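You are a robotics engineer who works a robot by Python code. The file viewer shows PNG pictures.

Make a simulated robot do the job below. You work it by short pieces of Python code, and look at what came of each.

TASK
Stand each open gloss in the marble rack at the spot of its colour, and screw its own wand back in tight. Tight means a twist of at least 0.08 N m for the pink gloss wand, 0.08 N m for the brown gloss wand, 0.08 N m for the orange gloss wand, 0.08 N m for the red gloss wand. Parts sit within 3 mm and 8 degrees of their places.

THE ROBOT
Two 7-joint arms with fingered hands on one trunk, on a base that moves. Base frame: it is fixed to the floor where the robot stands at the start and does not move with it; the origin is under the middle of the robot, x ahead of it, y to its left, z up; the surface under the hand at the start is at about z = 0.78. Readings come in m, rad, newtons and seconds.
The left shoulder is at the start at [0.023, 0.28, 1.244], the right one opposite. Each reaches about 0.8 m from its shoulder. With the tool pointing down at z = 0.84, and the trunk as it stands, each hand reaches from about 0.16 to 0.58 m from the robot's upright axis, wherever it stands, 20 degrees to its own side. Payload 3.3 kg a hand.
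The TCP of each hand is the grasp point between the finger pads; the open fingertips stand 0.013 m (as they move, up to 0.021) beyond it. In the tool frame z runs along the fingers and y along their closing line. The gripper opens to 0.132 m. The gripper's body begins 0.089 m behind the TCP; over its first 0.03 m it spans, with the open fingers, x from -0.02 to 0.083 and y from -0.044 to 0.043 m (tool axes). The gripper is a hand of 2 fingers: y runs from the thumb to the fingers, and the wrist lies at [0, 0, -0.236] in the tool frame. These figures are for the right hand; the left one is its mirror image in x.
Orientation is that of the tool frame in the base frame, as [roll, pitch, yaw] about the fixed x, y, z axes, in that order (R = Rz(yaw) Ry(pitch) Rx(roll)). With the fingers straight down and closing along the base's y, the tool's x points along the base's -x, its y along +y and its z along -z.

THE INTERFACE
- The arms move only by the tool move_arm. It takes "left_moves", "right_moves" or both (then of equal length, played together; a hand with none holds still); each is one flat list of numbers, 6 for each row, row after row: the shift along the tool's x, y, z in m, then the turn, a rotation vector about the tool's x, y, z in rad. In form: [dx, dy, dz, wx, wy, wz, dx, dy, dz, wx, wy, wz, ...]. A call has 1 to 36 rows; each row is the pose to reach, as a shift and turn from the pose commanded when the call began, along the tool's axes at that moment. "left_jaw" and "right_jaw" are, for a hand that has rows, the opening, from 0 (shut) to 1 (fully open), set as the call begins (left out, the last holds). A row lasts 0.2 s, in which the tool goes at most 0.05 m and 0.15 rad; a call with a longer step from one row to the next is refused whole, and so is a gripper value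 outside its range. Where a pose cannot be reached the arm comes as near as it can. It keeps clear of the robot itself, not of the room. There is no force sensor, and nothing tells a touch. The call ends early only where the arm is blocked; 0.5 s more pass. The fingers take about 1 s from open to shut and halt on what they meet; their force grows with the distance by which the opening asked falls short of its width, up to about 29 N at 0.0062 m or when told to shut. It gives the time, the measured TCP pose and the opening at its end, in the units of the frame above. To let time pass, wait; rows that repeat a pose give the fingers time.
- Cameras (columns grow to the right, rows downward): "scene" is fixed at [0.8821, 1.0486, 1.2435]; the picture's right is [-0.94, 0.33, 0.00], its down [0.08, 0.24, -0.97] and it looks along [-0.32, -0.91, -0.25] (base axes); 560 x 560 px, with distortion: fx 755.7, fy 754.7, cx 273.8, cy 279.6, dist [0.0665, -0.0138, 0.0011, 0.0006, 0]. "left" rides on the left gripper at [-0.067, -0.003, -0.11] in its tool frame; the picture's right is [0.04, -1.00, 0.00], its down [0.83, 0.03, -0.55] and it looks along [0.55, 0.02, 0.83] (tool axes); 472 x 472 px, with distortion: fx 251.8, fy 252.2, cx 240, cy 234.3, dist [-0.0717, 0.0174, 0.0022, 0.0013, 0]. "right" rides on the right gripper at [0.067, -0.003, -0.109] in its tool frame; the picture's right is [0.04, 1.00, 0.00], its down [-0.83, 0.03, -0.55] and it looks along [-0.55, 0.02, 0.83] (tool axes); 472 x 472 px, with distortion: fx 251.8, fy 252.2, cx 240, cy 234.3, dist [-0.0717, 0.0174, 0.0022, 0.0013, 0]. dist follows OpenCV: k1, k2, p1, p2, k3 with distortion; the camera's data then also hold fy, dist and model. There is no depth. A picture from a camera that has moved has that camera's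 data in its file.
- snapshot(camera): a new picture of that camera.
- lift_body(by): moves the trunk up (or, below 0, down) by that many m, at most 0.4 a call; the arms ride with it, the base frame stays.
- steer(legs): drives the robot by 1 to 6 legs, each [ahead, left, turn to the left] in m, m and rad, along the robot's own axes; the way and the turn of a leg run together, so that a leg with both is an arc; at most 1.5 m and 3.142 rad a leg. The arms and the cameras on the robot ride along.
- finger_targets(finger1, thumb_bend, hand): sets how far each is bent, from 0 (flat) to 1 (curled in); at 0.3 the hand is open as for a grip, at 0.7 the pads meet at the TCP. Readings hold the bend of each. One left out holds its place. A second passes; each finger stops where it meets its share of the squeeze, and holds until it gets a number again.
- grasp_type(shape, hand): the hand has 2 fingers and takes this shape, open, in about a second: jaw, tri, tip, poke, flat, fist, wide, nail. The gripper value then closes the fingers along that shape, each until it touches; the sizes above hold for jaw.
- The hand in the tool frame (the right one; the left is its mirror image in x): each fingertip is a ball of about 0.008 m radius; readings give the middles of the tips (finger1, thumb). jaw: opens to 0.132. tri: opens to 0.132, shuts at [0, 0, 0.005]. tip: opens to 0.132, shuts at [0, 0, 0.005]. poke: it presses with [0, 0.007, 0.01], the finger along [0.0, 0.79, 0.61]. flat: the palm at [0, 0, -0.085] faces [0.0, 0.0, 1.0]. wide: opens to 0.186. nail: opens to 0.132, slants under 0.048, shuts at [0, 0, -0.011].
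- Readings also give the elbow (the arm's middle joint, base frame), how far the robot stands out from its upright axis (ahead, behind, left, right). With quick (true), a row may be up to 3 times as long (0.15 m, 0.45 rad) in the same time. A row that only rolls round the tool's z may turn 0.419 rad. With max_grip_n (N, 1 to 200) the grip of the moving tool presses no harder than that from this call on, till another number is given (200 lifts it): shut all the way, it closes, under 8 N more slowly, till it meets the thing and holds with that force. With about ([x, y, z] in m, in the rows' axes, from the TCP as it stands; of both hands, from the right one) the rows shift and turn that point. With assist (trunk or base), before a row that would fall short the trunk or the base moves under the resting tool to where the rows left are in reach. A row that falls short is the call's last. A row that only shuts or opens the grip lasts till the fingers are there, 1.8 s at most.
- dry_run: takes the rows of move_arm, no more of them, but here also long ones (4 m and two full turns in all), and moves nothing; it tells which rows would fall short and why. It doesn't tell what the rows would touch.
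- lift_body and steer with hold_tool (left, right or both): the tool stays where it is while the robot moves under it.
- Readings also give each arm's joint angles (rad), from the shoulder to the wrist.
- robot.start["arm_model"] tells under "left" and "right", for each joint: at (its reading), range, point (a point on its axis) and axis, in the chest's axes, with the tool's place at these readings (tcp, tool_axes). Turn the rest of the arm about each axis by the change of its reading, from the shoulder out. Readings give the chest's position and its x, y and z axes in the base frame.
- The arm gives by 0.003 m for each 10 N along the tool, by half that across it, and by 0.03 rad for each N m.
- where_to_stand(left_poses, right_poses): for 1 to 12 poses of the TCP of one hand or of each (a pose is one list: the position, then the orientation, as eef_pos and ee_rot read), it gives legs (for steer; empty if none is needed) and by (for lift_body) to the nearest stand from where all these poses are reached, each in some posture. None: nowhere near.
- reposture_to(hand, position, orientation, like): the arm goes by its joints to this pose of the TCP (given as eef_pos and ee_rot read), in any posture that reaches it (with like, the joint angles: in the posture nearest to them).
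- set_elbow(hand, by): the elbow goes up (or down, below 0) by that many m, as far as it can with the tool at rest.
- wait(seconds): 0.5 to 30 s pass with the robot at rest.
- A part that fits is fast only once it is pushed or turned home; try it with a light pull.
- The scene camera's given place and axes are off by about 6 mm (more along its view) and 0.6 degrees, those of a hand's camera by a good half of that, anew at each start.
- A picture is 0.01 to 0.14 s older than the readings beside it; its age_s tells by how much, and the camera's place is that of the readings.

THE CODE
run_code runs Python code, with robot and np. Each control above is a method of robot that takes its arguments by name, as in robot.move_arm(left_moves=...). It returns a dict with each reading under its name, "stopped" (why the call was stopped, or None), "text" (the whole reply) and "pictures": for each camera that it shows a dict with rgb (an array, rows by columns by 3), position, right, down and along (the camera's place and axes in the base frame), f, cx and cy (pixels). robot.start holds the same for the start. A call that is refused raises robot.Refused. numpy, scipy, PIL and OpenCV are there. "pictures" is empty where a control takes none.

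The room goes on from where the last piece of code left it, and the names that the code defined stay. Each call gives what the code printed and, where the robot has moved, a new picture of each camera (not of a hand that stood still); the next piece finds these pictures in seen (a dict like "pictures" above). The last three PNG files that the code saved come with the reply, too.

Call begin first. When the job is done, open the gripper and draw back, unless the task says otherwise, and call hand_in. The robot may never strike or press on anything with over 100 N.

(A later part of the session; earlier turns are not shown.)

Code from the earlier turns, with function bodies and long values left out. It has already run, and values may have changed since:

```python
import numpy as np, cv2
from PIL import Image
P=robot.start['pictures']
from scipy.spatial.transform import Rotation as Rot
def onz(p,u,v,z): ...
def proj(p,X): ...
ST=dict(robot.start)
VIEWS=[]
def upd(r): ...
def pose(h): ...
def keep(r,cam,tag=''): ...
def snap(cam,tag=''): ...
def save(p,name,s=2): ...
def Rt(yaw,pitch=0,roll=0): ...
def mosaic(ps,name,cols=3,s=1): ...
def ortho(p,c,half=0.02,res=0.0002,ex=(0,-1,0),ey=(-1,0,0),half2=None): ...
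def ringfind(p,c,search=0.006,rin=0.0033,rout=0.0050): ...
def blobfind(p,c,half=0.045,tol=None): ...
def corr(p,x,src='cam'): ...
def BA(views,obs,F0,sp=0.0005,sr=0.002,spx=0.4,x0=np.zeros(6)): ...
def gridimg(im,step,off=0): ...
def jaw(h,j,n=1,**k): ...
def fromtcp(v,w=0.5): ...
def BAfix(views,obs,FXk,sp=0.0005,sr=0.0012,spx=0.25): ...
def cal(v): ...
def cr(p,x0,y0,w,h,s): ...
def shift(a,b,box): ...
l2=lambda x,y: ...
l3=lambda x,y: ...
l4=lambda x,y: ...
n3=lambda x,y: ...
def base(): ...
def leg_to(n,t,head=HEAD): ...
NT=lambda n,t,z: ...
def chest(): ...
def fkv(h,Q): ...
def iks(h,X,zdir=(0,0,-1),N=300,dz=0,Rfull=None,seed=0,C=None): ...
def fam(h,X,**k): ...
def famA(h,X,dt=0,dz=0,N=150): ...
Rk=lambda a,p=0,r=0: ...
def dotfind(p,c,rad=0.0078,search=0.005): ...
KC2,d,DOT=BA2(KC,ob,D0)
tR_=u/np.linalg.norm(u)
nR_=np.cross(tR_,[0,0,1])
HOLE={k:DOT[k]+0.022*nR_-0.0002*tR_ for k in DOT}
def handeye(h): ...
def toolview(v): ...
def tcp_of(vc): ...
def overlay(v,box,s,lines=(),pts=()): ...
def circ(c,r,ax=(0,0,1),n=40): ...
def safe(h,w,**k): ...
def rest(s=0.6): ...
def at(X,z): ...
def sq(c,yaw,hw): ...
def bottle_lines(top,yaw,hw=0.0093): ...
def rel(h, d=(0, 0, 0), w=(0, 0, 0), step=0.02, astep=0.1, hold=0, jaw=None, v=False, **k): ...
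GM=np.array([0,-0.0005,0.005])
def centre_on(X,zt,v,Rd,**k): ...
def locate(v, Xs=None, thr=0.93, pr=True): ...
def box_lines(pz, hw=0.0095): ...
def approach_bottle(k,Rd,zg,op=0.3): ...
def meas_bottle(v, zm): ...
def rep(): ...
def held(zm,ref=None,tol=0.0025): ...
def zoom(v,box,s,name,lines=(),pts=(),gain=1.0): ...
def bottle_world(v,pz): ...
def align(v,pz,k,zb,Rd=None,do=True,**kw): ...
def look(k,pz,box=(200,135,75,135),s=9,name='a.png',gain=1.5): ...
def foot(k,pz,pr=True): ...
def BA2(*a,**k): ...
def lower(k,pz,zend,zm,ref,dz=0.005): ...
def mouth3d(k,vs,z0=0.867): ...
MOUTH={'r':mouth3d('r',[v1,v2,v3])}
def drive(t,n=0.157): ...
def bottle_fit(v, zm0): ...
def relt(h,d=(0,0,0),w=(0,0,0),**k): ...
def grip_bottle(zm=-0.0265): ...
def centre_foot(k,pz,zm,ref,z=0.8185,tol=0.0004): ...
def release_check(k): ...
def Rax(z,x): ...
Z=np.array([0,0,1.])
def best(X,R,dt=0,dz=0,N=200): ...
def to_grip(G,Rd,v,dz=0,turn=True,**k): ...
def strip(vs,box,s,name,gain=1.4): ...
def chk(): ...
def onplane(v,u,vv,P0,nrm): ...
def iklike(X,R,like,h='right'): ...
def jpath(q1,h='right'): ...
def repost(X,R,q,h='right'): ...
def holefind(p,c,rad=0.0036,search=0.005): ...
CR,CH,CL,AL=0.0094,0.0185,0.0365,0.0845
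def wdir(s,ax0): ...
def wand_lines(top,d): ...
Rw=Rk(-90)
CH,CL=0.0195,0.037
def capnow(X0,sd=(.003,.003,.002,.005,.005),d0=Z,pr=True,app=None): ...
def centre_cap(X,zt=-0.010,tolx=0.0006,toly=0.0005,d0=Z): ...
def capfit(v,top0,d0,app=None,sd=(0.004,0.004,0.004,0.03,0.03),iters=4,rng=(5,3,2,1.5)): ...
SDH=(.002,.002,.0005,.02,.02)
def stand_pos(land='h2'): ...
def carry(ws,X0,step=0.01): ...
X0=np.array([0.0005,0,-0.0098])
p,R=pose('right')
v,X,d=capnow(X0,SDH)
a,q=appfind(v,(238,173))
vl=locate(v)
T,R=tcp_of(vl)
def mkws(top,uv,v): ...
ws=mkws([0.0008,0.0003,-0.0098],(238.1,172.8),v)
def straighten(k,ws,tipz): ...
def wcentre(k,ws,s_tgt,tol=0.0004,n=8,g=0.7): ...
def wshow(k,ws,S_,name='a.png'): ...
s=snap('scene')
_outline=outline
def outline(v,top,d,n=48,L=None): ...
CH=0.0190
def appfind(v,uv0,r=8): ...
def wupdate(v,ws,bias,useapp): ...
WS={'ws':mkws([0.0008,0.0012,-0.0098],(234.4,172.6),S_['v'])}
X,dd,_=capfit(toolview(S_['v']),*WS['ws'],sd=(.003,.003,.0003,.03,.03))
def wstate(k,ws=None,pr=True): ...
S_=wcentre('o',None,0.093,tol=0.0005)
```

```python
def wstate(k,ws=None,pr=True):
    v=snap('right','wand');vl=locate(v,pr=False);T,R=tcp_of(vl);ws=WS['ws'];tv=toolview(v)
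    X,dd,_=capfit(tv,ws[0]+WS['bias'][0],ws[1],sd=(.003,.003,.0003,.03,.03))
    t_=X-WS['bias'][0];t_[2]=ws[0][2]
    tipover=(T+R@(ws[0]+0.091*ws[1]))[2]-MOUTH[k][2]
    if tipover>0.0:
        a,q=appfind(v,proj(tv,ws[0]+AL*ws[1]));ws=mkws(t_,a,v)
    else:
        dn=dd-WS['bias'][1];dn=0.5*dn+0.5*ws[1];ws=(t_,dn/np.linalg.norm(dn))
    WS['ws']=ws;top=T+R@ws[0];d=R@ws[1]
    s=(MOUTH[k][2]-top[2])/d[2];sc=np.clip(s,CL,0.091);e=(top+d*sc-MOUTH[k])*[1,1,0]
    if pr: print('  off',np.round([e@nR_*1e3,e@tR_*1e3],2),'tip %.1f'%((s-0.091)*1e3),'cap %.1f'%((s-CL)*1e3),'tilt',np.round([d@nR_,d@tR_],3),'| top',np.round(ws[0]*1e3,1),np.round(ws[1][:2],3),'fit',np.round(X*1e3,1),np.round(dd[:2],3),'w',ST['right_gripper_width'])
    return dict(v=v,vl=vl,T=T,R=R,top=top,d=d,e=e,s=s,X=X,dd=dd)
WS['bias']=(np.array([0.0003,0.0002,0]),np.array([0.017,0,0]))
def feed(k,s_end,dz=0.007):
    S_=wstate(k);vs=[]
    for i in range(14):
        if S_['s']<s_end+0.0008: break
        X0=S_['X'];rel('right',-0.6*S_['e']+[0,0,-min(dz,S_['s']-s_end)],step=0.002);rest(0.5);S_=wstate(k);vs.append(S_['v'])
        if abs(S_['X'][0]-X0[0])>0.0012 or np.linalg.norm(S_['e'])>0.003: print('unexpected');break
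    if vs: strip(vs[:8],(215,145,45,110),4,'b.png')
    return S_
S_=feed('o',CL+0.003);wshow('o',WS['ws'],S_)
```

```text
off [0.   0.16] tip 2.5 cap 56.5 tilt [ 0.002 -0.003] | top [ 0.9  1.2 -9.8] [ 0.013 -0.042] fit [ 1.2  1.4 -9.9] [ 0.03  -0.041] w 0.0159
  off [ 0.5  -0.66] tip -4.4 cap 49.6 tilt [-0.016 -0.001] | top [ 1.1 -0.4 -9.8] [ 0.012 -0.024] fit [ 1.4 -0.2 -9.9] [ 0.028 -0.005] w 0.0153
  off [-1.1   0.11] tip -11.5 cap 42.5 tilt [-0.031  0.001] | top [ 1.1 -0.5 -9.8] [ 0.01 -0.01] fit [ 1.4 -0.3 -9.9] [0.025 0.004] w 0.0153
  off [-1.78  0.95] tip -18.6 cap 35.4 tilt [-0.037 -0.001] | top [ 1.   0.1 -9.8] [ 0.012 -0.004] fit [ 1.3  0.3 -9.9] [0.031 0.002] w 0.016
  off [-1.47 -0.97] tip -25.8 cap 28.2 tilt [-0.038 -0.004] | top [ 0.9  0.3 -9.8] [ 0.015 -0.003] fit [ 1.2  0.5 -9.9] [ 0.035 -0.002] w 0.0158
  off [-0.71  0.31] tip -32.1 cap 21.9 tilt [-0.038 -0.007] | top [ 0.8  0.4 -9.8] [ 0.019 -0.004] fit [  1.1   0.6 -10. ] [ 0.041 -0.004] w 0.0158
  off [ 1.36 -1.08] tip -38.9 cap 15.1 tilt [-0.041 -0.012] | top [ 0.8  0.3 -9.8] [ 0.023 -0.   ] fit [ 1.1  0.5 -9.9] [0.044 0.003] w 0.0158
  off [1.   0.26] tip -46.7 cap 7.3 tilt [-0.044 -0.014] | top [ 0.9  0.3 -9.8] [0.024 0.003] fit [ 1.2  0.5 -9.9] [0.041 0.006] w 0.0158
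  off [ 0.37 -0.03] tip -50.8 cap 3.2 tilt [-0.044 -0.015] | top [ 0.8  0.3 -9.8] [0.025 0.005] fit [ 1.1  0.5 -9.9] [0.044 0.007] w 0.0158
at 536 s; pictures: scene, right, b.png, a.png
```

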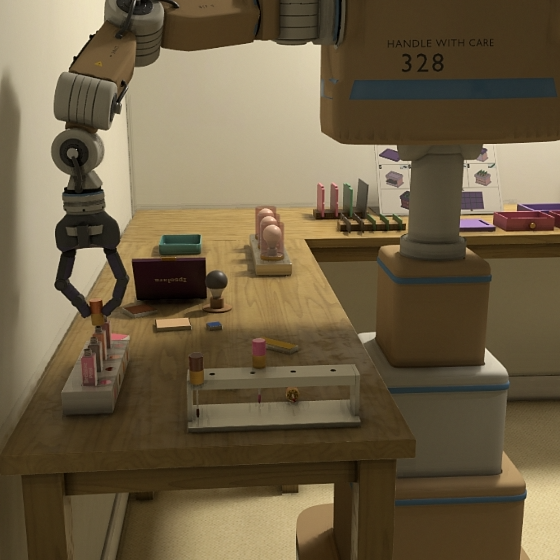

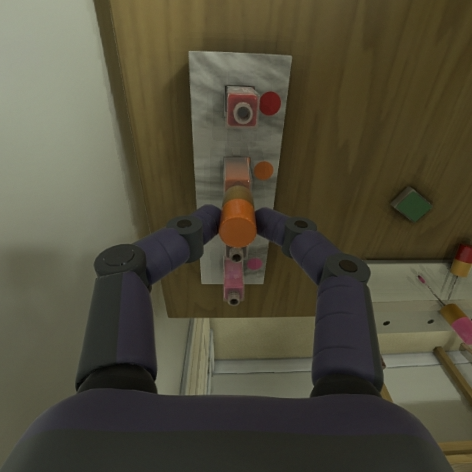

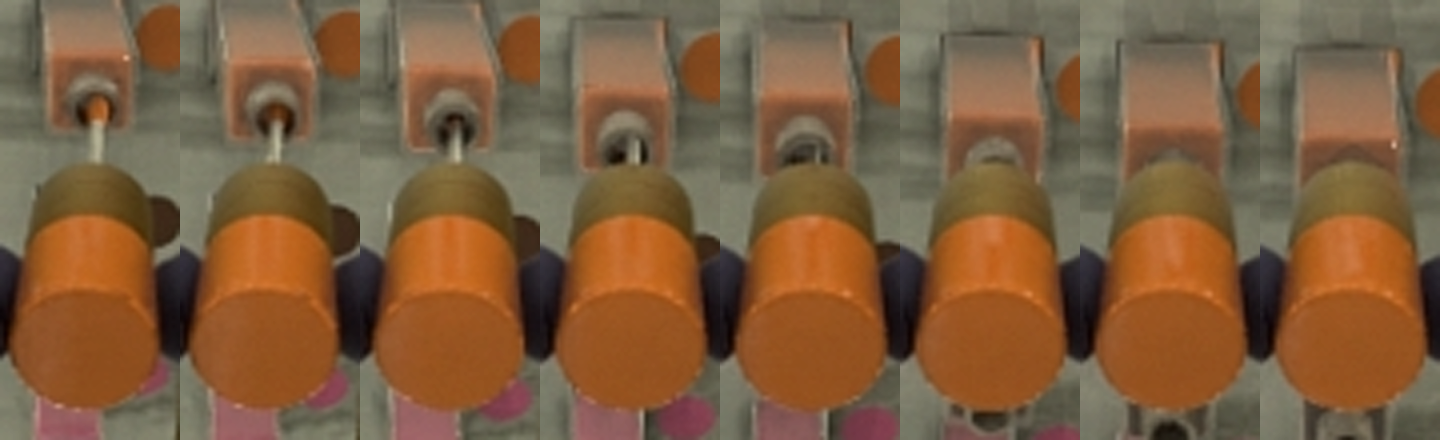

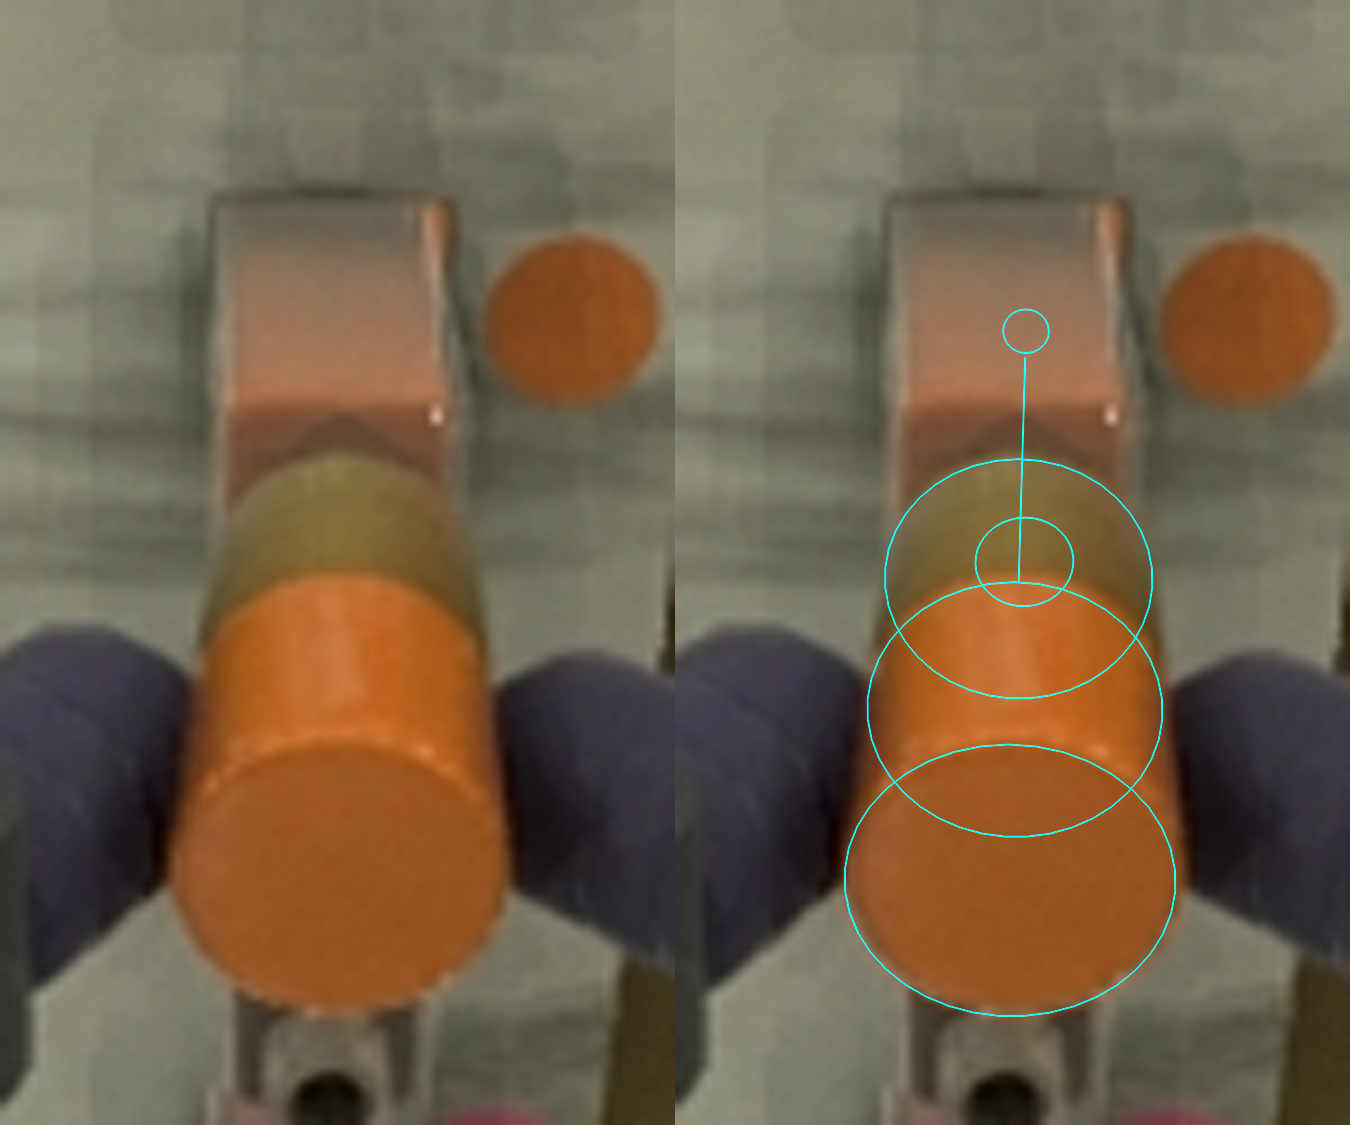

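```python
WS['ws']=(WS['ws'][0],np.array([0.014,0.004,1.0]));WS['bias']=(np.array([0.0003,0.0002,0]),np.array([0.028,0,0]))
def upright(k,g=1.0):
    S_=wstate(k);w=g*np.cross(S_['d'],-Z);dR=Rot.from_rotvec(w).as_matrix();c=S_['top']+CL*S_['d']
    rel('right',c-S_['e']+dR@(S_['T']-c)-S_['T'],w,step=0.003,astep=0.02);rest()
upright('o')
S_=wcentre('o',None,CL+0.002,tol=0.0004)
vs=[S_['v']];X0=S_['X']
for i in range(7):
    rel('right',-0.4*S_['e']+[0,0,-0.0015],step=0.001);rest(0.5);S_=wstate('o');vs.append(S_['v']);print('     T',S_['T'],np.round(np.ravel(ST['right_fingertips'])*1e3,1))
    if abs(S_['X'][0]-X0[0])>0.0005: break
strip(vs,(215,145,45,110),4,'b.png')
s=snap('scene');Image.fromarray(cr(s,65,285,70,80,12)).save('a.png')
```

```text
off [0.35 0.42] tip -50.8 cap 3.2 tilt [-0.046 -0.001] | top [ 0.9  0.2 -9.8] [0.011 0.006] fit [ 1.2  0.4 -9.9] [0.037 0.009] w 0.0158
  off [-0.55  0.12] tip -51.2 cap 2.8 tilt [-0.006  0.005] | top [ 1.   0.3 -9.8] [0.009 0.008] fit [ 1.3  0.5 -9.9] [0.035 0.009] w 0.0158
  off [-0.43 -0.25] tip -52.2 cap 1.8 tilt [-0.006  0.006] | top [ 1.   0.3 -9.8] [0.008 0.008] fit [ 1.3  0.5 -9.9] [0.034 0.008] w 0.0158
  off [-0.21  0.38] tip -52.2 cap 1.8 tilt [-0.007  0.008] | top [ 1.   0.3 -9.8] [0.006 0.009] fit [ 1.3  0.5 -9.9] [0.033 0.009] w 0.0158
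  off [ 0.85 -0.03] tip -53.3 cap 0.7 tilt [-0.009  0.009] | top [ 1.   0.3 -9.8] [0.006 0.01 ] fit [ 1.3  0.5 -9.9] [0.033 0.011] w 0.0158
     T [ 0.7709 -0.072   0.8935] [  0.7  14.6   4.7  -0.5 -14.6   4.4]
  off [0.15 0.51] tip -54.3 cap -0.3 tilt [-0.007  0.008] | top [ 1.   0.3 -9.8] [0.006 0.008] fit [  1.3   0.5 -10. ] [0.035 0.007] w 0.0158
     T [ 0.7703 -0.0712  0.8925] [  0.7  14.6   4.7  -0.5 -14.6   4.4]
  off [-0.04  0.7 ] tip -56.8 cap -2.8 tilt [-0.006  0.006] | top [ 0.9  0.3 -9.8] [0.008 0.008] fit [  1.2   0.5 -10. ] [0.037 0.008] w 0.0158
     T [ 0.7702 -0.071   0.8901] [  0.7  14.6   4.7  -0.5 -14.6   4.4]
  off [-0.04 -0.17] tip -57.9 cap -3.9 tilt [-0.006  0.007] | top [ 1.   0.3 -9.8] [0.008 0.008] fit [ 1.3  0.5 -9.9] [0.035 0.008] w 0.0158
     T [ 0.77   -0.0718  0.8889] [  0.7  14.6   4.7  -0.5 -14.6   4.4]
  off [-0.81  0.54] tip -58.0 cap -4.0 tilt [-0.005  0.005] | top [ 0.9  0.3 -9.8] [0.009 0.007] fit [  1.2   0.5 -10. ] [0.038 0.006] w 0.0158
     T [ 0.7694 -0.0709  0.8889] [  0.7  14.6   4.7  -0.5 -14.6   4.4]
  off [-0.56  0.93] tip -59.1 cap -5.1 tilt [-0.007 -0.   ] | top [ 0.3  0.5 -9.8] [0.014 0.008] fit [  0.6   0.7 -10. ] [0.048 0.009] w 0.0169
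     T [ 0.7698 -0.071   0.8877] [  0.4  15.7   4.   -0.4 -13.8   4. ]
at 547 s; pictures: scene, right, b.png, a.png
```

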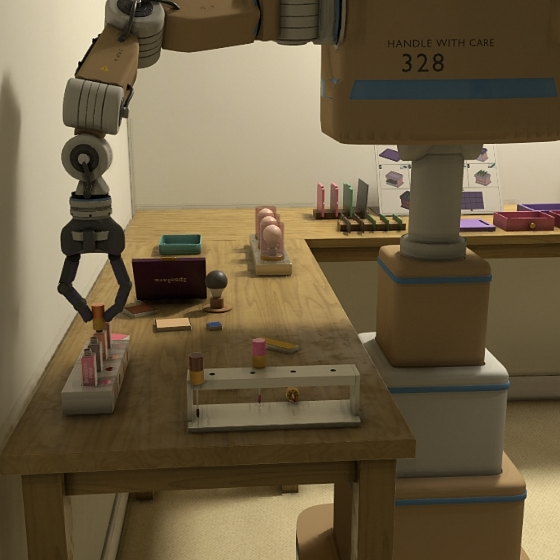

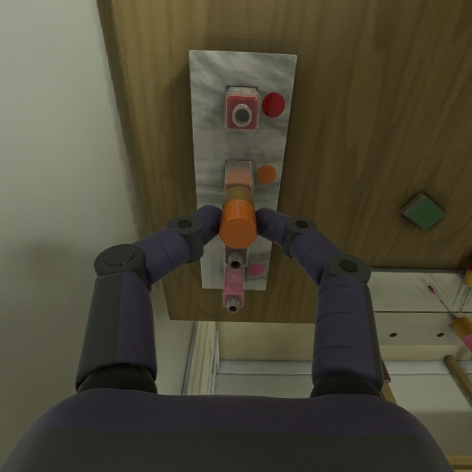

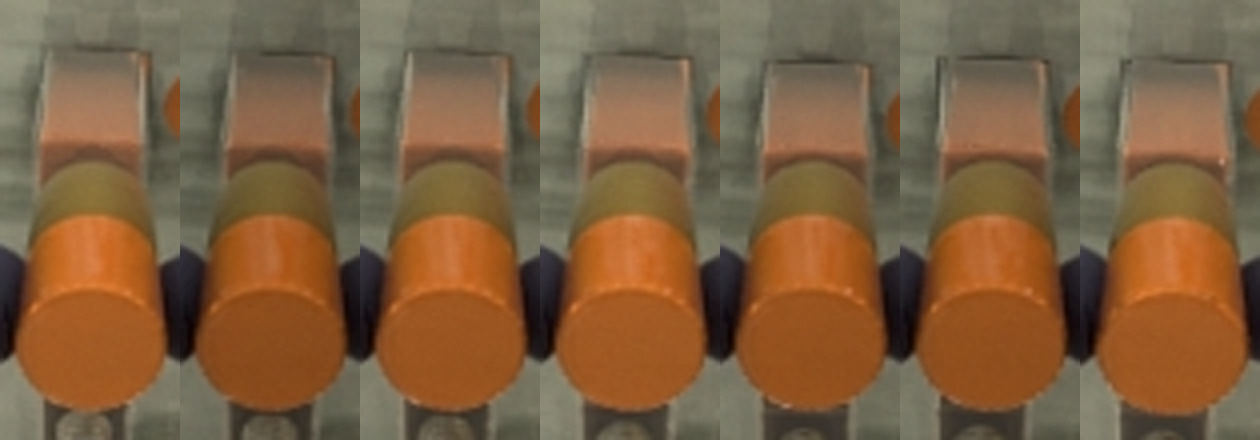

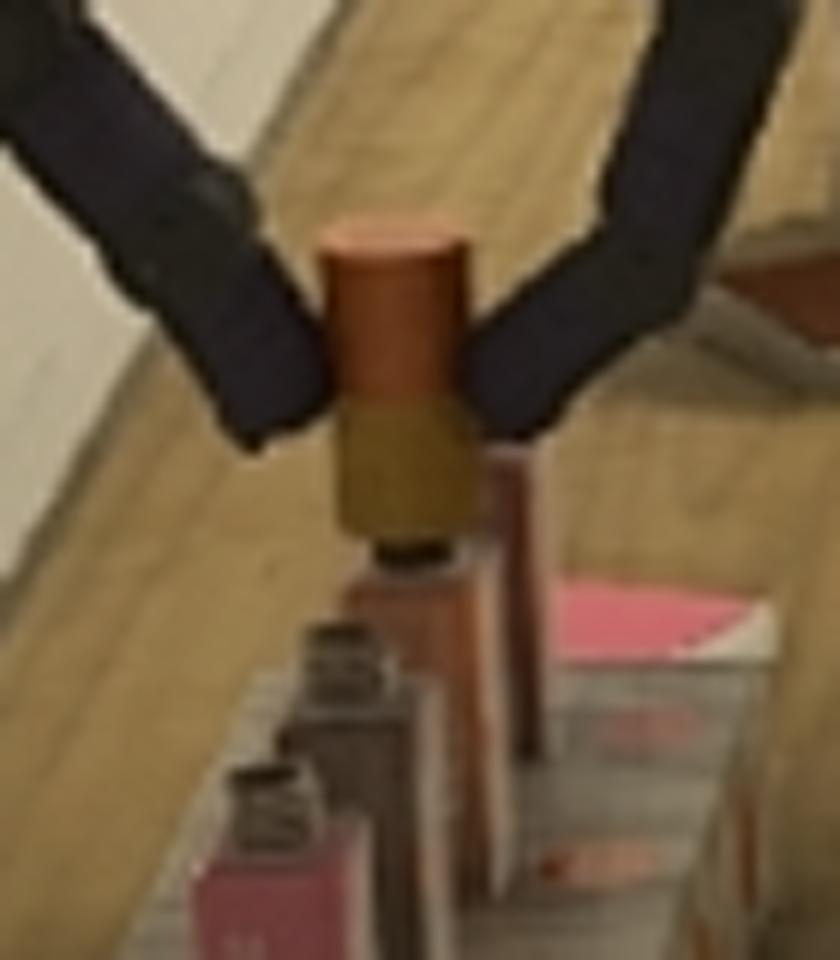

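```python
def turn(ang,dz=0.0,about=(0,0,0),astep=0.12,jaw=None,**k):
    n=int(np.ceil(abs(ang)/astep));rows=[[0,0,dz*i/n,0,0,ang*i/n] for i in range(1,n+1)]
    a=dict(right_moves=[float(x) for x in np.ravel(rows)]);a.update(k)
    if np.any(about): a['about']=[float(x) for x in about]
    if jaw is not None: a['right_jaw']=float(jaw)
    return upd(robot.move_arm(**a))
def hyaw(R): return np.degrees(np.arctan2(R[:,0]@tR_,R[:,0]@nR_))
SC=[]
def sstate(k,zt=-0.0105):
    v=snap('right','screw');vl=locate(v,pr=False);T,R=tcp_of(vl);X,dd,e=capfit(toolview(v),np.array([0.001,0,zt]),Z,sd=(.003,.003,.0003,.02,.02))
    o=T+R@GM-MOUTH[k];s=snap('scene');SC.append(s)
    print('  yaw %.1f q7 %.2f'%(hyaw(R),ST['right_joint angles'][6]),'grip off',np.round([o@nR_*1e3,o@tR_*1e3],1),'Tz %.4f'%T[2],'tilt',np.round([R[:,2]@nR_,R[:,2]@tR_],3),'fit',np.round(X*1e3,1),np.round(dd[:2],3),'w',ST['right_gripper_width'],np.round(np.ravel(ST['right_fingertips'])*1e3,1))
    return dict(v=v,vl=vl,T=T,R=R,X=X,dd=dd,o=o)
Ss=[sstate('o')]
for i in range(2):
    turn(np.radians(80),0.0004,(0.0008,0.0004,0));rest();Ss.append(sstate('o'))
strip([s['v'] for s in Ss],(180,140,120,120),4,'a.png');strip(SC[-3:],(78,295,42,60),11,'b.png',1.3)
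```

```text
yaw -90.2 q7 0.04 grip off [0.7 1.5] Tz 0.8877 tilt [0.001 0.014] fit [  1.3   0.7 -10.7] [0.021 0.006] w 0.0169 [  0.4  15.7   4.   -0.4 -13.8   4. ]
  yaw -169.9 q7 1.35 grip off [1.6 0.2] Tz 0.8873 tilt [-0.001  0.007] fit [  1.5   1.1 -10.6] [ 0.007 -0.022] w 0.017 [  0.4  15.7   4.   -0.4 -13.8   4. ]
  yaw 109.8 q7 2.66 grip off [-0.3 -0.6] Tz 0.8868 tilt [-0.    0.01] fit [  1.9   0.8 -10.6] [0.007 0.   ] w 0.017 [  0.4  15.7   4.   -0.4 -13.8   4. ]
at 554 s; pictures: scene, right, a.png, b.png
```

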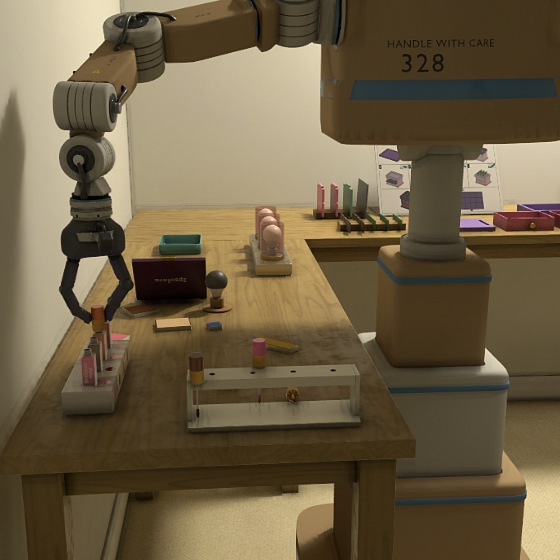

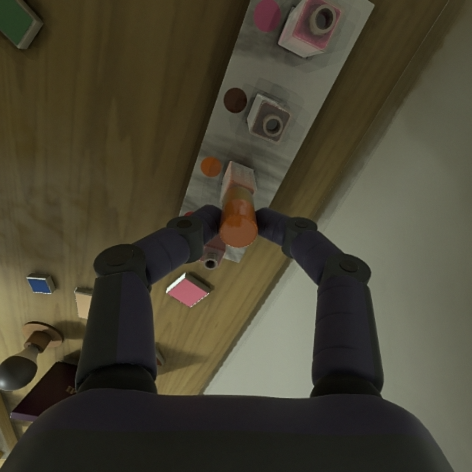

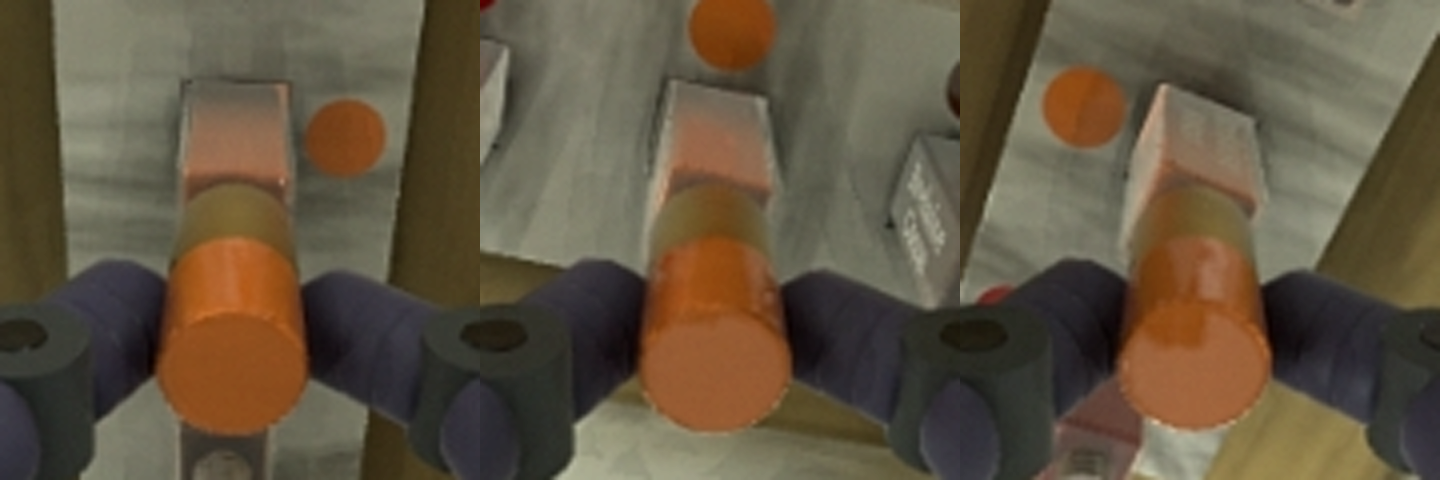

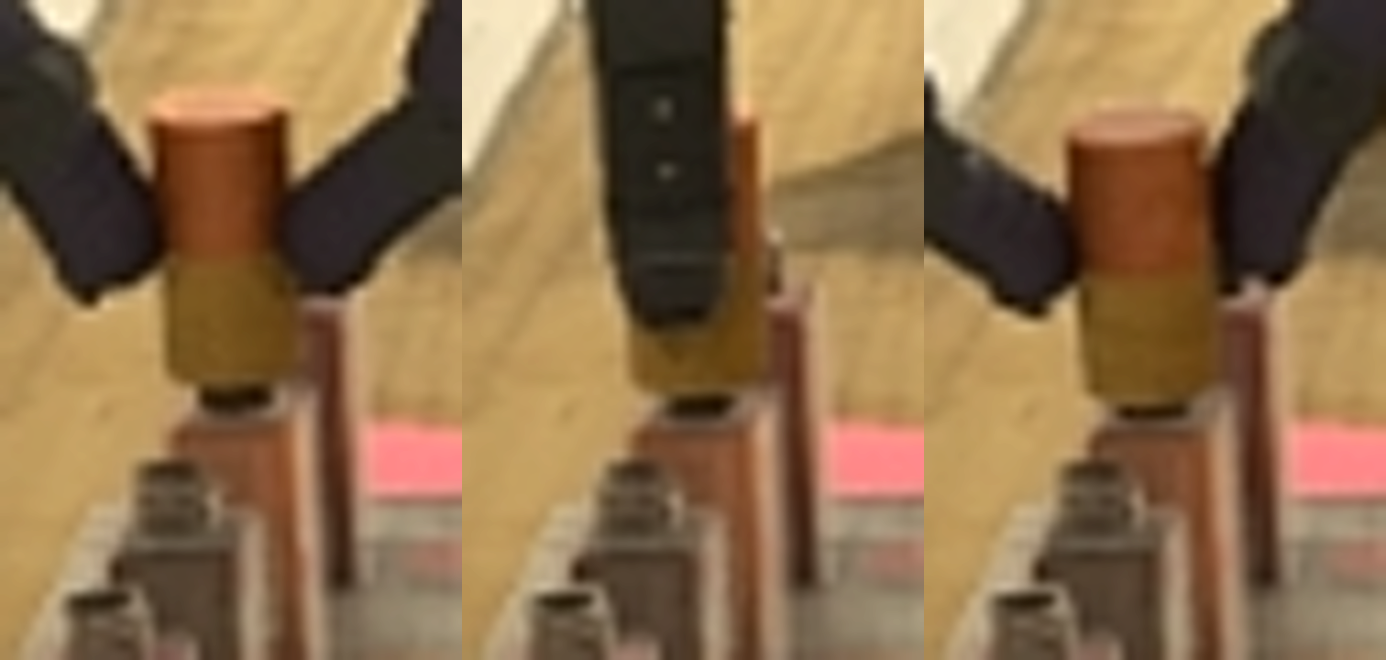

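```python
def recentre(k,ztop=-0.0105,tol=0.0006):
    for i in range(6):
        v,X,d=capnow([0,-0.0003,ztop],sd=(.003,.003,.0003,.01,.01),pr=False);e=np.array([X[0]-0.0005,X[1]+0.0003,0])
        if abs(e[0])<tol+0.0003 and abs(e[1])<tol: break
        relt('right',0.75*e);rest(0.5)
    print('  centred',np.round(X*1e3,1));return X
def capz(k,s=None):
    s=snap('scene') if s is None else s
    return s
jaw('right',0.24);rest(0.6);S0=sstate('o')
turn(-np.radians(140),0.0,astep=0.25);rest(0.5);sstate('o')
turn(-np.radians(140),0.0,astep=0.25);rest(0.5)
S0=sstate('o')
w=np.cross(S0['R'][:,2],-Z);rel('right',-S0['o']*[1,1,0]+[0,0,-0.0008],w);rest(0.5)
recentre('o')
jaw('right',0.0,max_grip_n=6);rest(0.5)
Ss=[sstate('o')]
for i in range(4):
    turn(np.radians(60),0.0006,(0.0005,0.0,0));rest(0.5);Ss.append(sstate('o'))
strip([s['v'] for s in Ss],(200,140,72,120),4,'a.png');strip(SC[-5:],(84,295,28,60),10,'b.png',1.3)
```

```text
yaw 109.9 q7 2.66 grip off [-0.1 -0.2] Tz 0.8860 tilt [0.002 0.011] fit [ -2.   -0.3 -10.6] [0.008 0.015] w 0.0302 [  0.2  24.2   6.9  -0.2 -24.    5.1]
  yaw -110.2 q7 0.36 grip off [ 0.4 -0.4] Tz 0.8861 tilt [0.002 0.011] fit [ -1.8  -0.4 -10.8] [0.023 0.001] w 0.0302 [  0.2  24.2   6.9  -0.2 -24.    5.1]
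no spots
  yaw 29.9 q7 -2.03 grip off [-1.1 -1. ] Tz 0.8863 tilt [0.004 0.01 ] fit [ -1.4  -0.3 -10.8] [ 0.025 -0.007] w 0.0302 [  0.2  24.2   6.9  -0.2 -24.    5.1]
  centred [  0.3  -0.  -10.9]
no spots
  yaw 29.9 q7 -2.03 grip off [-2.5 -1.1] Tz 0.8853 tilt [-0.006  0.   ] fit [  0.5   0.5 -10.8] [ 0.026 -0.008] w 0.0128 [ -0.8  14.4   4.9  -0.1 -14.4   4.5]
no spots
  yaw -30.1 q7 -1.06 grip off [-0.9 -1.2] Tz 0.8846 tilt [-0.003 -0.   ] fit [  0.8   1.  -10.8] [ 0.021 -0.023] w 0.0126 [ -0.8  14.4   4.9  -0.1 -14.4   4.5]
  yaw -90.2 q7 -0.08 grip off [-1.5 -1.4] Tz 0.8831 tilt [-0.004  0.002] fit [  0.7   0.7 -10.8] [ 0.022 -0.011] w 0.0126 [ -0.8  14.4   4.9  -0.1 -14.4   4.5]
  yaw -150.2 q7 0.93 grip off [-1.4 -1.8] Tz 0.8829 tilt [-0.002  0.   ] fit [  0.9   0.5 -10.7] [ 0.018 -0.01 ] w 0.0126 [ -0.8  14.4   4.9  -0.1 -14.4   4.5]
  yaw 149.8 q7 1.90 grip off [-0.3 -2.4] Tz 0.8825 tilt [-0.003 -0.004] fit [  1.   -0.1 -10.7] [0.011 0.005] w 0.0127 [ -0.8  14.4   4.9  -0.1 -14.4   4.5]
at 577 s; pictures: scene, right, a.png, b.png
```

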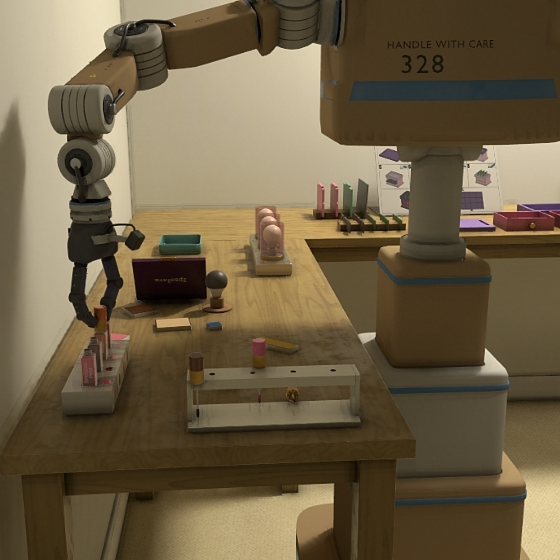

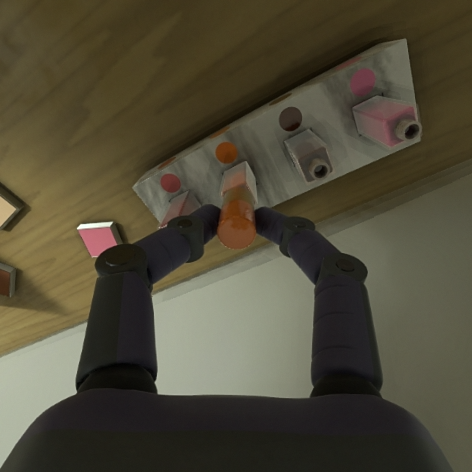

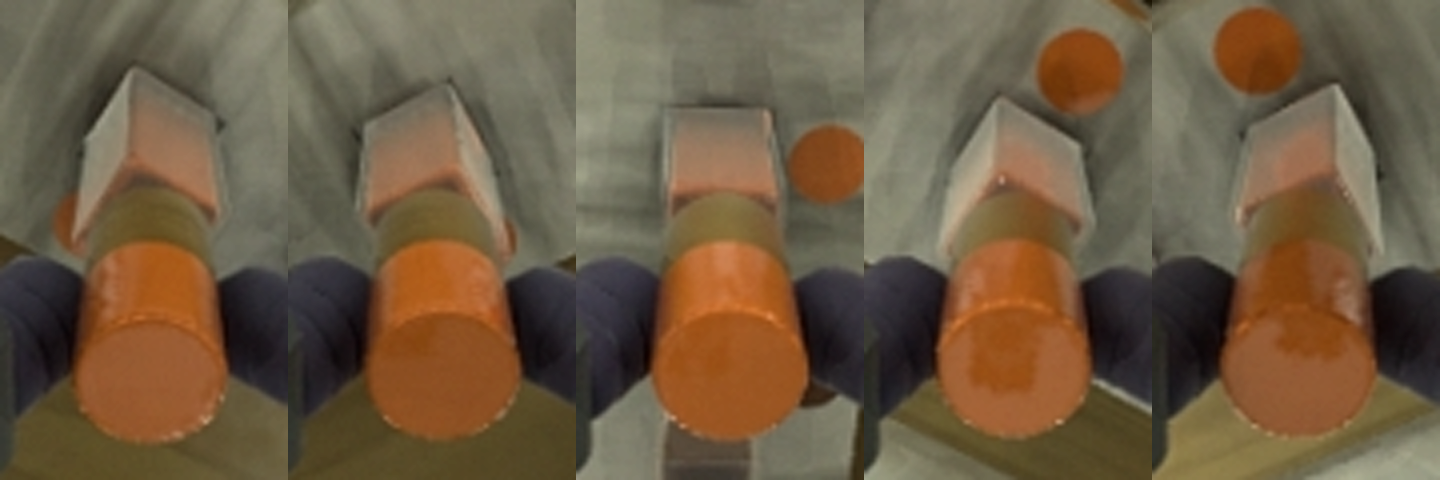

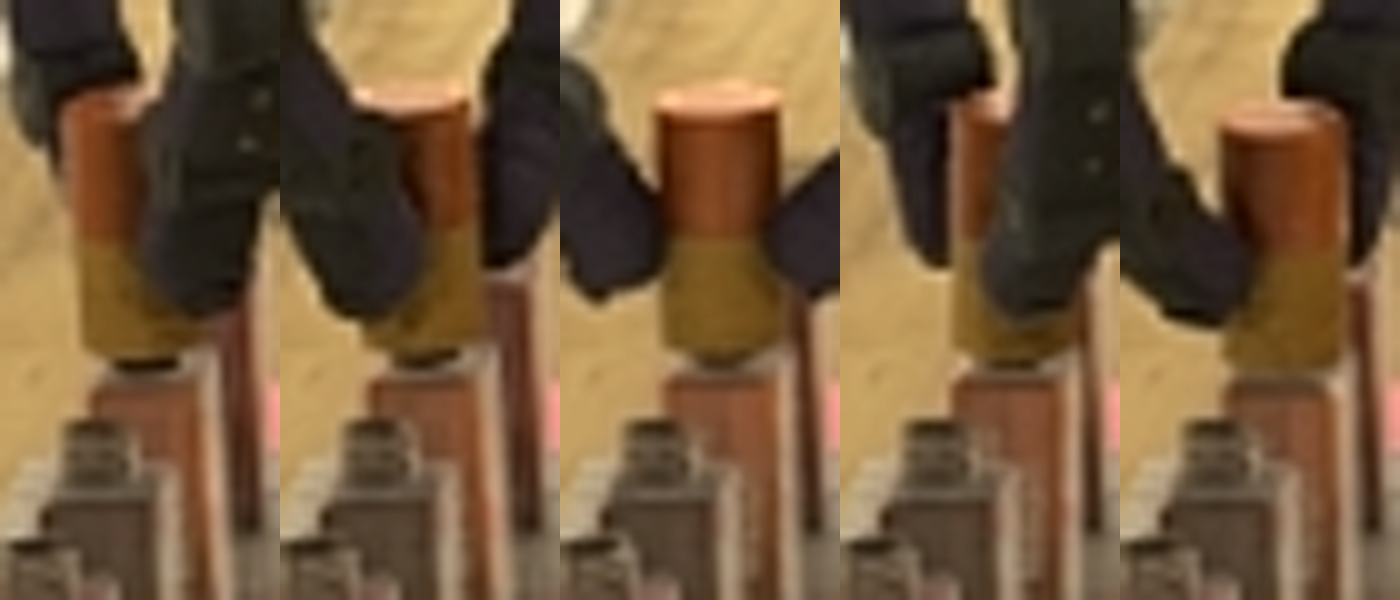

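```python
def rackshift(s): return np.round(shift(P['scene'],s,(60,392,58,26))[0],2)
for s in SC: print(rackshift(s),np.round(shift(SC[0],s,(80,345,18,38))[0],2),np.round(shift(P['scene'],s,(185,415,180,20))[0],2))
```

```text
[-0.12  0.02] [0. 0.] [0.3  0.51]
[-0.15  0.02] [0.01 0.11] [0.25 0.51]
[-0.17  0.03] [0.01 0.04] [0.26 0.5 ]
[-0.16  0.02] [0.01 0.08] [0.27 0.52]
[-0.15  0.03] [0.01 0.01] [0.26 0.51]
[-0.14  0.02] [0.01 0.09] [0.28 0.51]
[-0.15  0.05] [0.04 0.15] [0.27 0.5 ]
[-0.19  0.03] [0.01 0.07] [0.28 0.51]
[-0.17  0.03] [-0.01 -0.01] [0.28 0.51]
[-0.17  0.03] [0.03 0.08] [0.27 0.52]
[-0.14  0.02] [0.01 0.01] [0.26 0.52]
at 577 s; pictures: none, as the robot has not moved
```

```python
S0=Ss[-1];rel('right',-0.8*S0['o']*[1,1,0]);rest(0.5);Ss=[sstate('o')]
turn(np.radians(55),0.0004,(0.0005,0.0,0));rest(0.5);Ss.append(sstate('o'))
jaw('right',0.24);rest(0.6)
turn(-np.radians(120),0.0,astep=0.25);turn(-np.radians(115),0.0,astep=0.25);rest(0.5);S0=sstate('o')
recentre('o')
jaw('right',0.0,max_grip_n=6);rest(0.5)
Ss.append(sstate('o'))
for i in range(2):
    turn(np.radians(60),0.0003,(0.0005,0.0,0));rest(0.5);Ss.append(sstate('o'))
strip([s['v'] for s in Ss],(200,140,72,120),4,'a.png');strip(SC[-6:],(86,295,26,60),9,'b.png',1.3)
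```

```text
yaw 149.8 q7 1.89 grip off [ 0.1 -1. ] Tz 0.8825 tilt [-0.003 -0.003] fit [  1.1   0.3 -10.7] [ 0.01  -0.004] w 0.0127 [ -0.8  14.4   4.9  -0.1 -14.4   4.5]
  yaw 94.9 q7 2.81 grip off [-1.1 -0.6] Tz 0.8823 tilt [-0.001 -0.003] fit [  1.    0.3 -10.8] [0.022 0.002] w 0.0127 [ -0.8  14.4   4.9  -0.1 -14.4   4.5]
no spots
  yaw -30.1 q7 -1.06 grip off [0.6 1.3] Tz 0.8822 tilt [-0.004  0.004] fit [ -2.8   1.1 -10.8] [0.029 0.012] w 0.0321 [  0.8  23.6   5.3  -0.7 -25.1   5.3]
  centred [ -0.   -0.6 -10.9]
no spots
  yaw -30.1 q7 -1.05 grip off [-2.1  0.4] Tz 0.8824 tilt [-0.004  0.003] fit [  0.3   0.6 -10.8] [ 0.027 -0.   ] w 0.0126 [  0.6  14.8   4.8   0.4 -15.2   5.3]
  yaw -90.1 q7 -0.08 grip off [-2.6  1.2] Tz 0.8816 tilt [-0.006  0.002] fit [  0.3   1.2 -10.8] [ 0.027 -0.022] w 0.0135 [  0.6  14.8   4.8   0.4 -15.2   5.3]
  yaw -150.3 q7 0.93 grip off [-0.7  0.5] Tz 0.8816 tilt [0.001 0.001] fit [ -0.1   0.  -10.5] [0.002 0.01 ] w 0.0124 [ -0.3  11.6   3.9   0.  -14.    3.3]
at 597 s; pictures: scene, right, a.png, b.png
```

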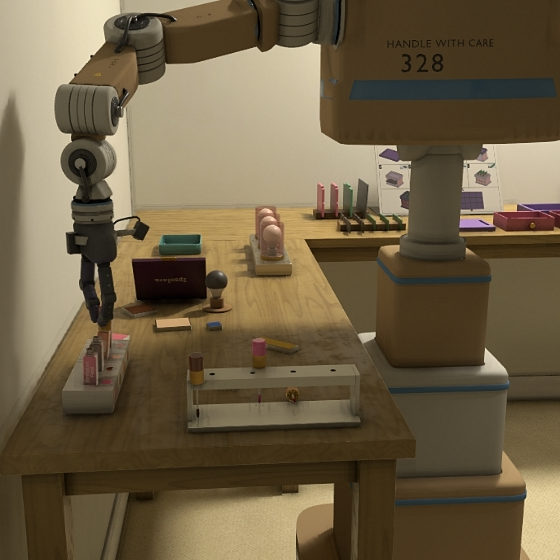

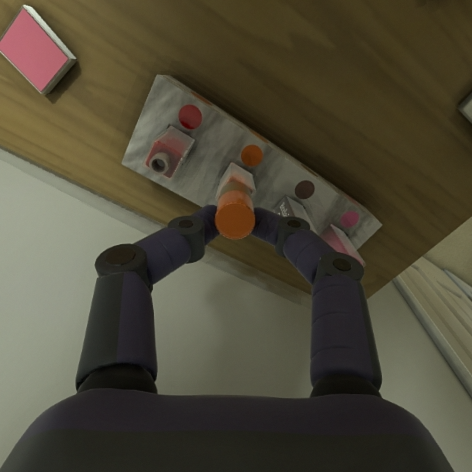

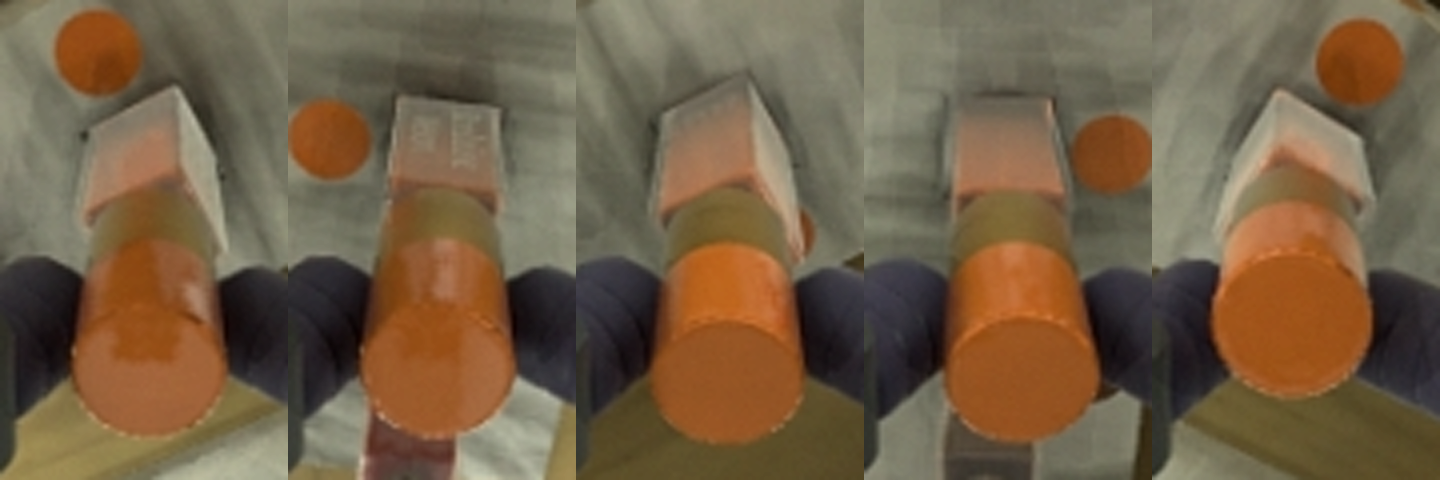

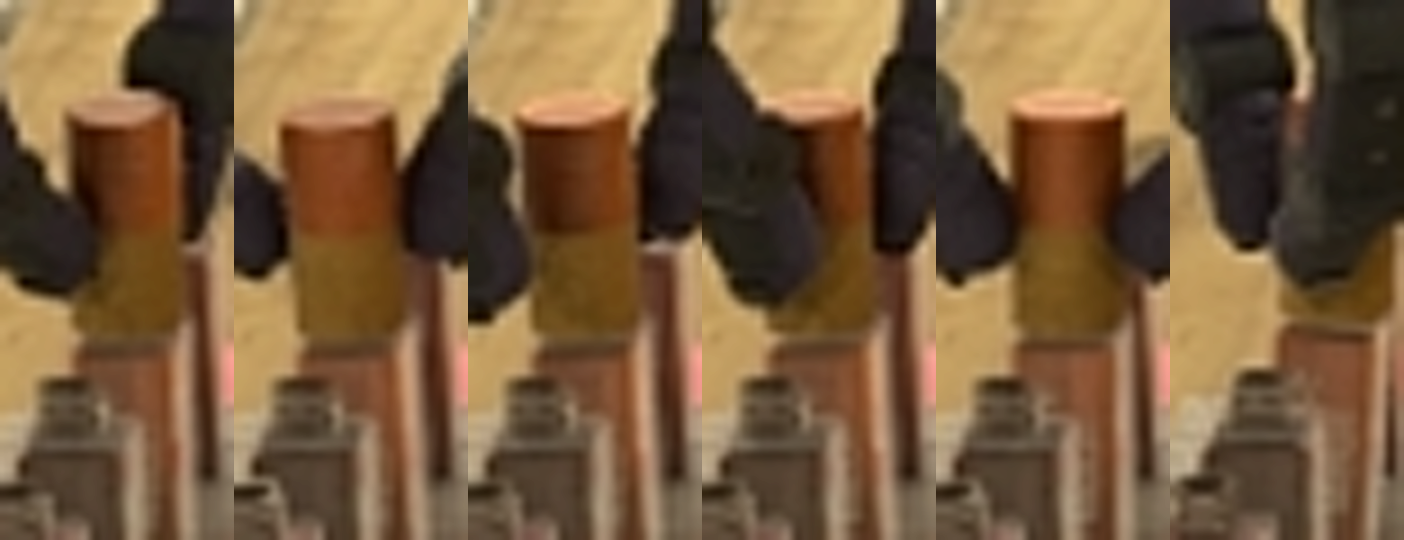

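```python
print(rackshift(SC[-1]),rackshift(SC[-2]))
jaw('right',0.3);rest(1)
s=snap('scene');print(rackshift(s))
rel('right',(0,0,0.04),step=0.01);rest()
def rackviews(yaws,c,z=0.925):
    vs=[]
    for a in yaws:
        safe('right',[(at(c,z),Rk(a))]);rest();vs.append(cal(snap('right','rack')))
    return vs
vs=rackviews([-150,-90],HOLE['o'])
for v in vs:
    for k in 'robp':
        uv,q,X=dotfind(v,DOT[k],search=0.01)
        if q>0.9: print(k,np.round([(X-DOT[k])@nR_*1e3,(X-DOT[k])@tR_*1e3],1),end='; ')
    print()
strip([SC[-2],SC[-1],s],(55,290,85,135),5.5,'a.png',1.2)
```

```text
[ 0.17 -0.15] [-0.19  0.05]
[-0.12  0.03]
right [ 0.771  -0.0711  0.9247] [ 3.14   0.    -2.883] w 0.0394 q [ 1.17  1.27 -1.49  1.15 -1.24  0.02  0.93]  perr(mm) [ 1.6  1.5 -0.3] rerr [0.002 0.    0.   ]
right [ 0.7694 -0.073   0.9246] [ 3.138 -0.002 -1.842] w 0.0394 q [ 1.23  1.28 -1.59  1.18 -1.21  0.04 -0.09]  perr(mm) [-0.  -0.4 -0.4] rerr [-0.001  0.004 -0.006]
r [ 0.9 -0.2]; o [ 0.7 -0.5]; b [ 0.7 -0.4]; p [ 0.6 -0.5]; 
r [0.8 0.1]; o [0.8 0.3]; b [0.6 0.5]; p [0.9 0.6];
at 605 s; pictures: scene, right, a.png
```

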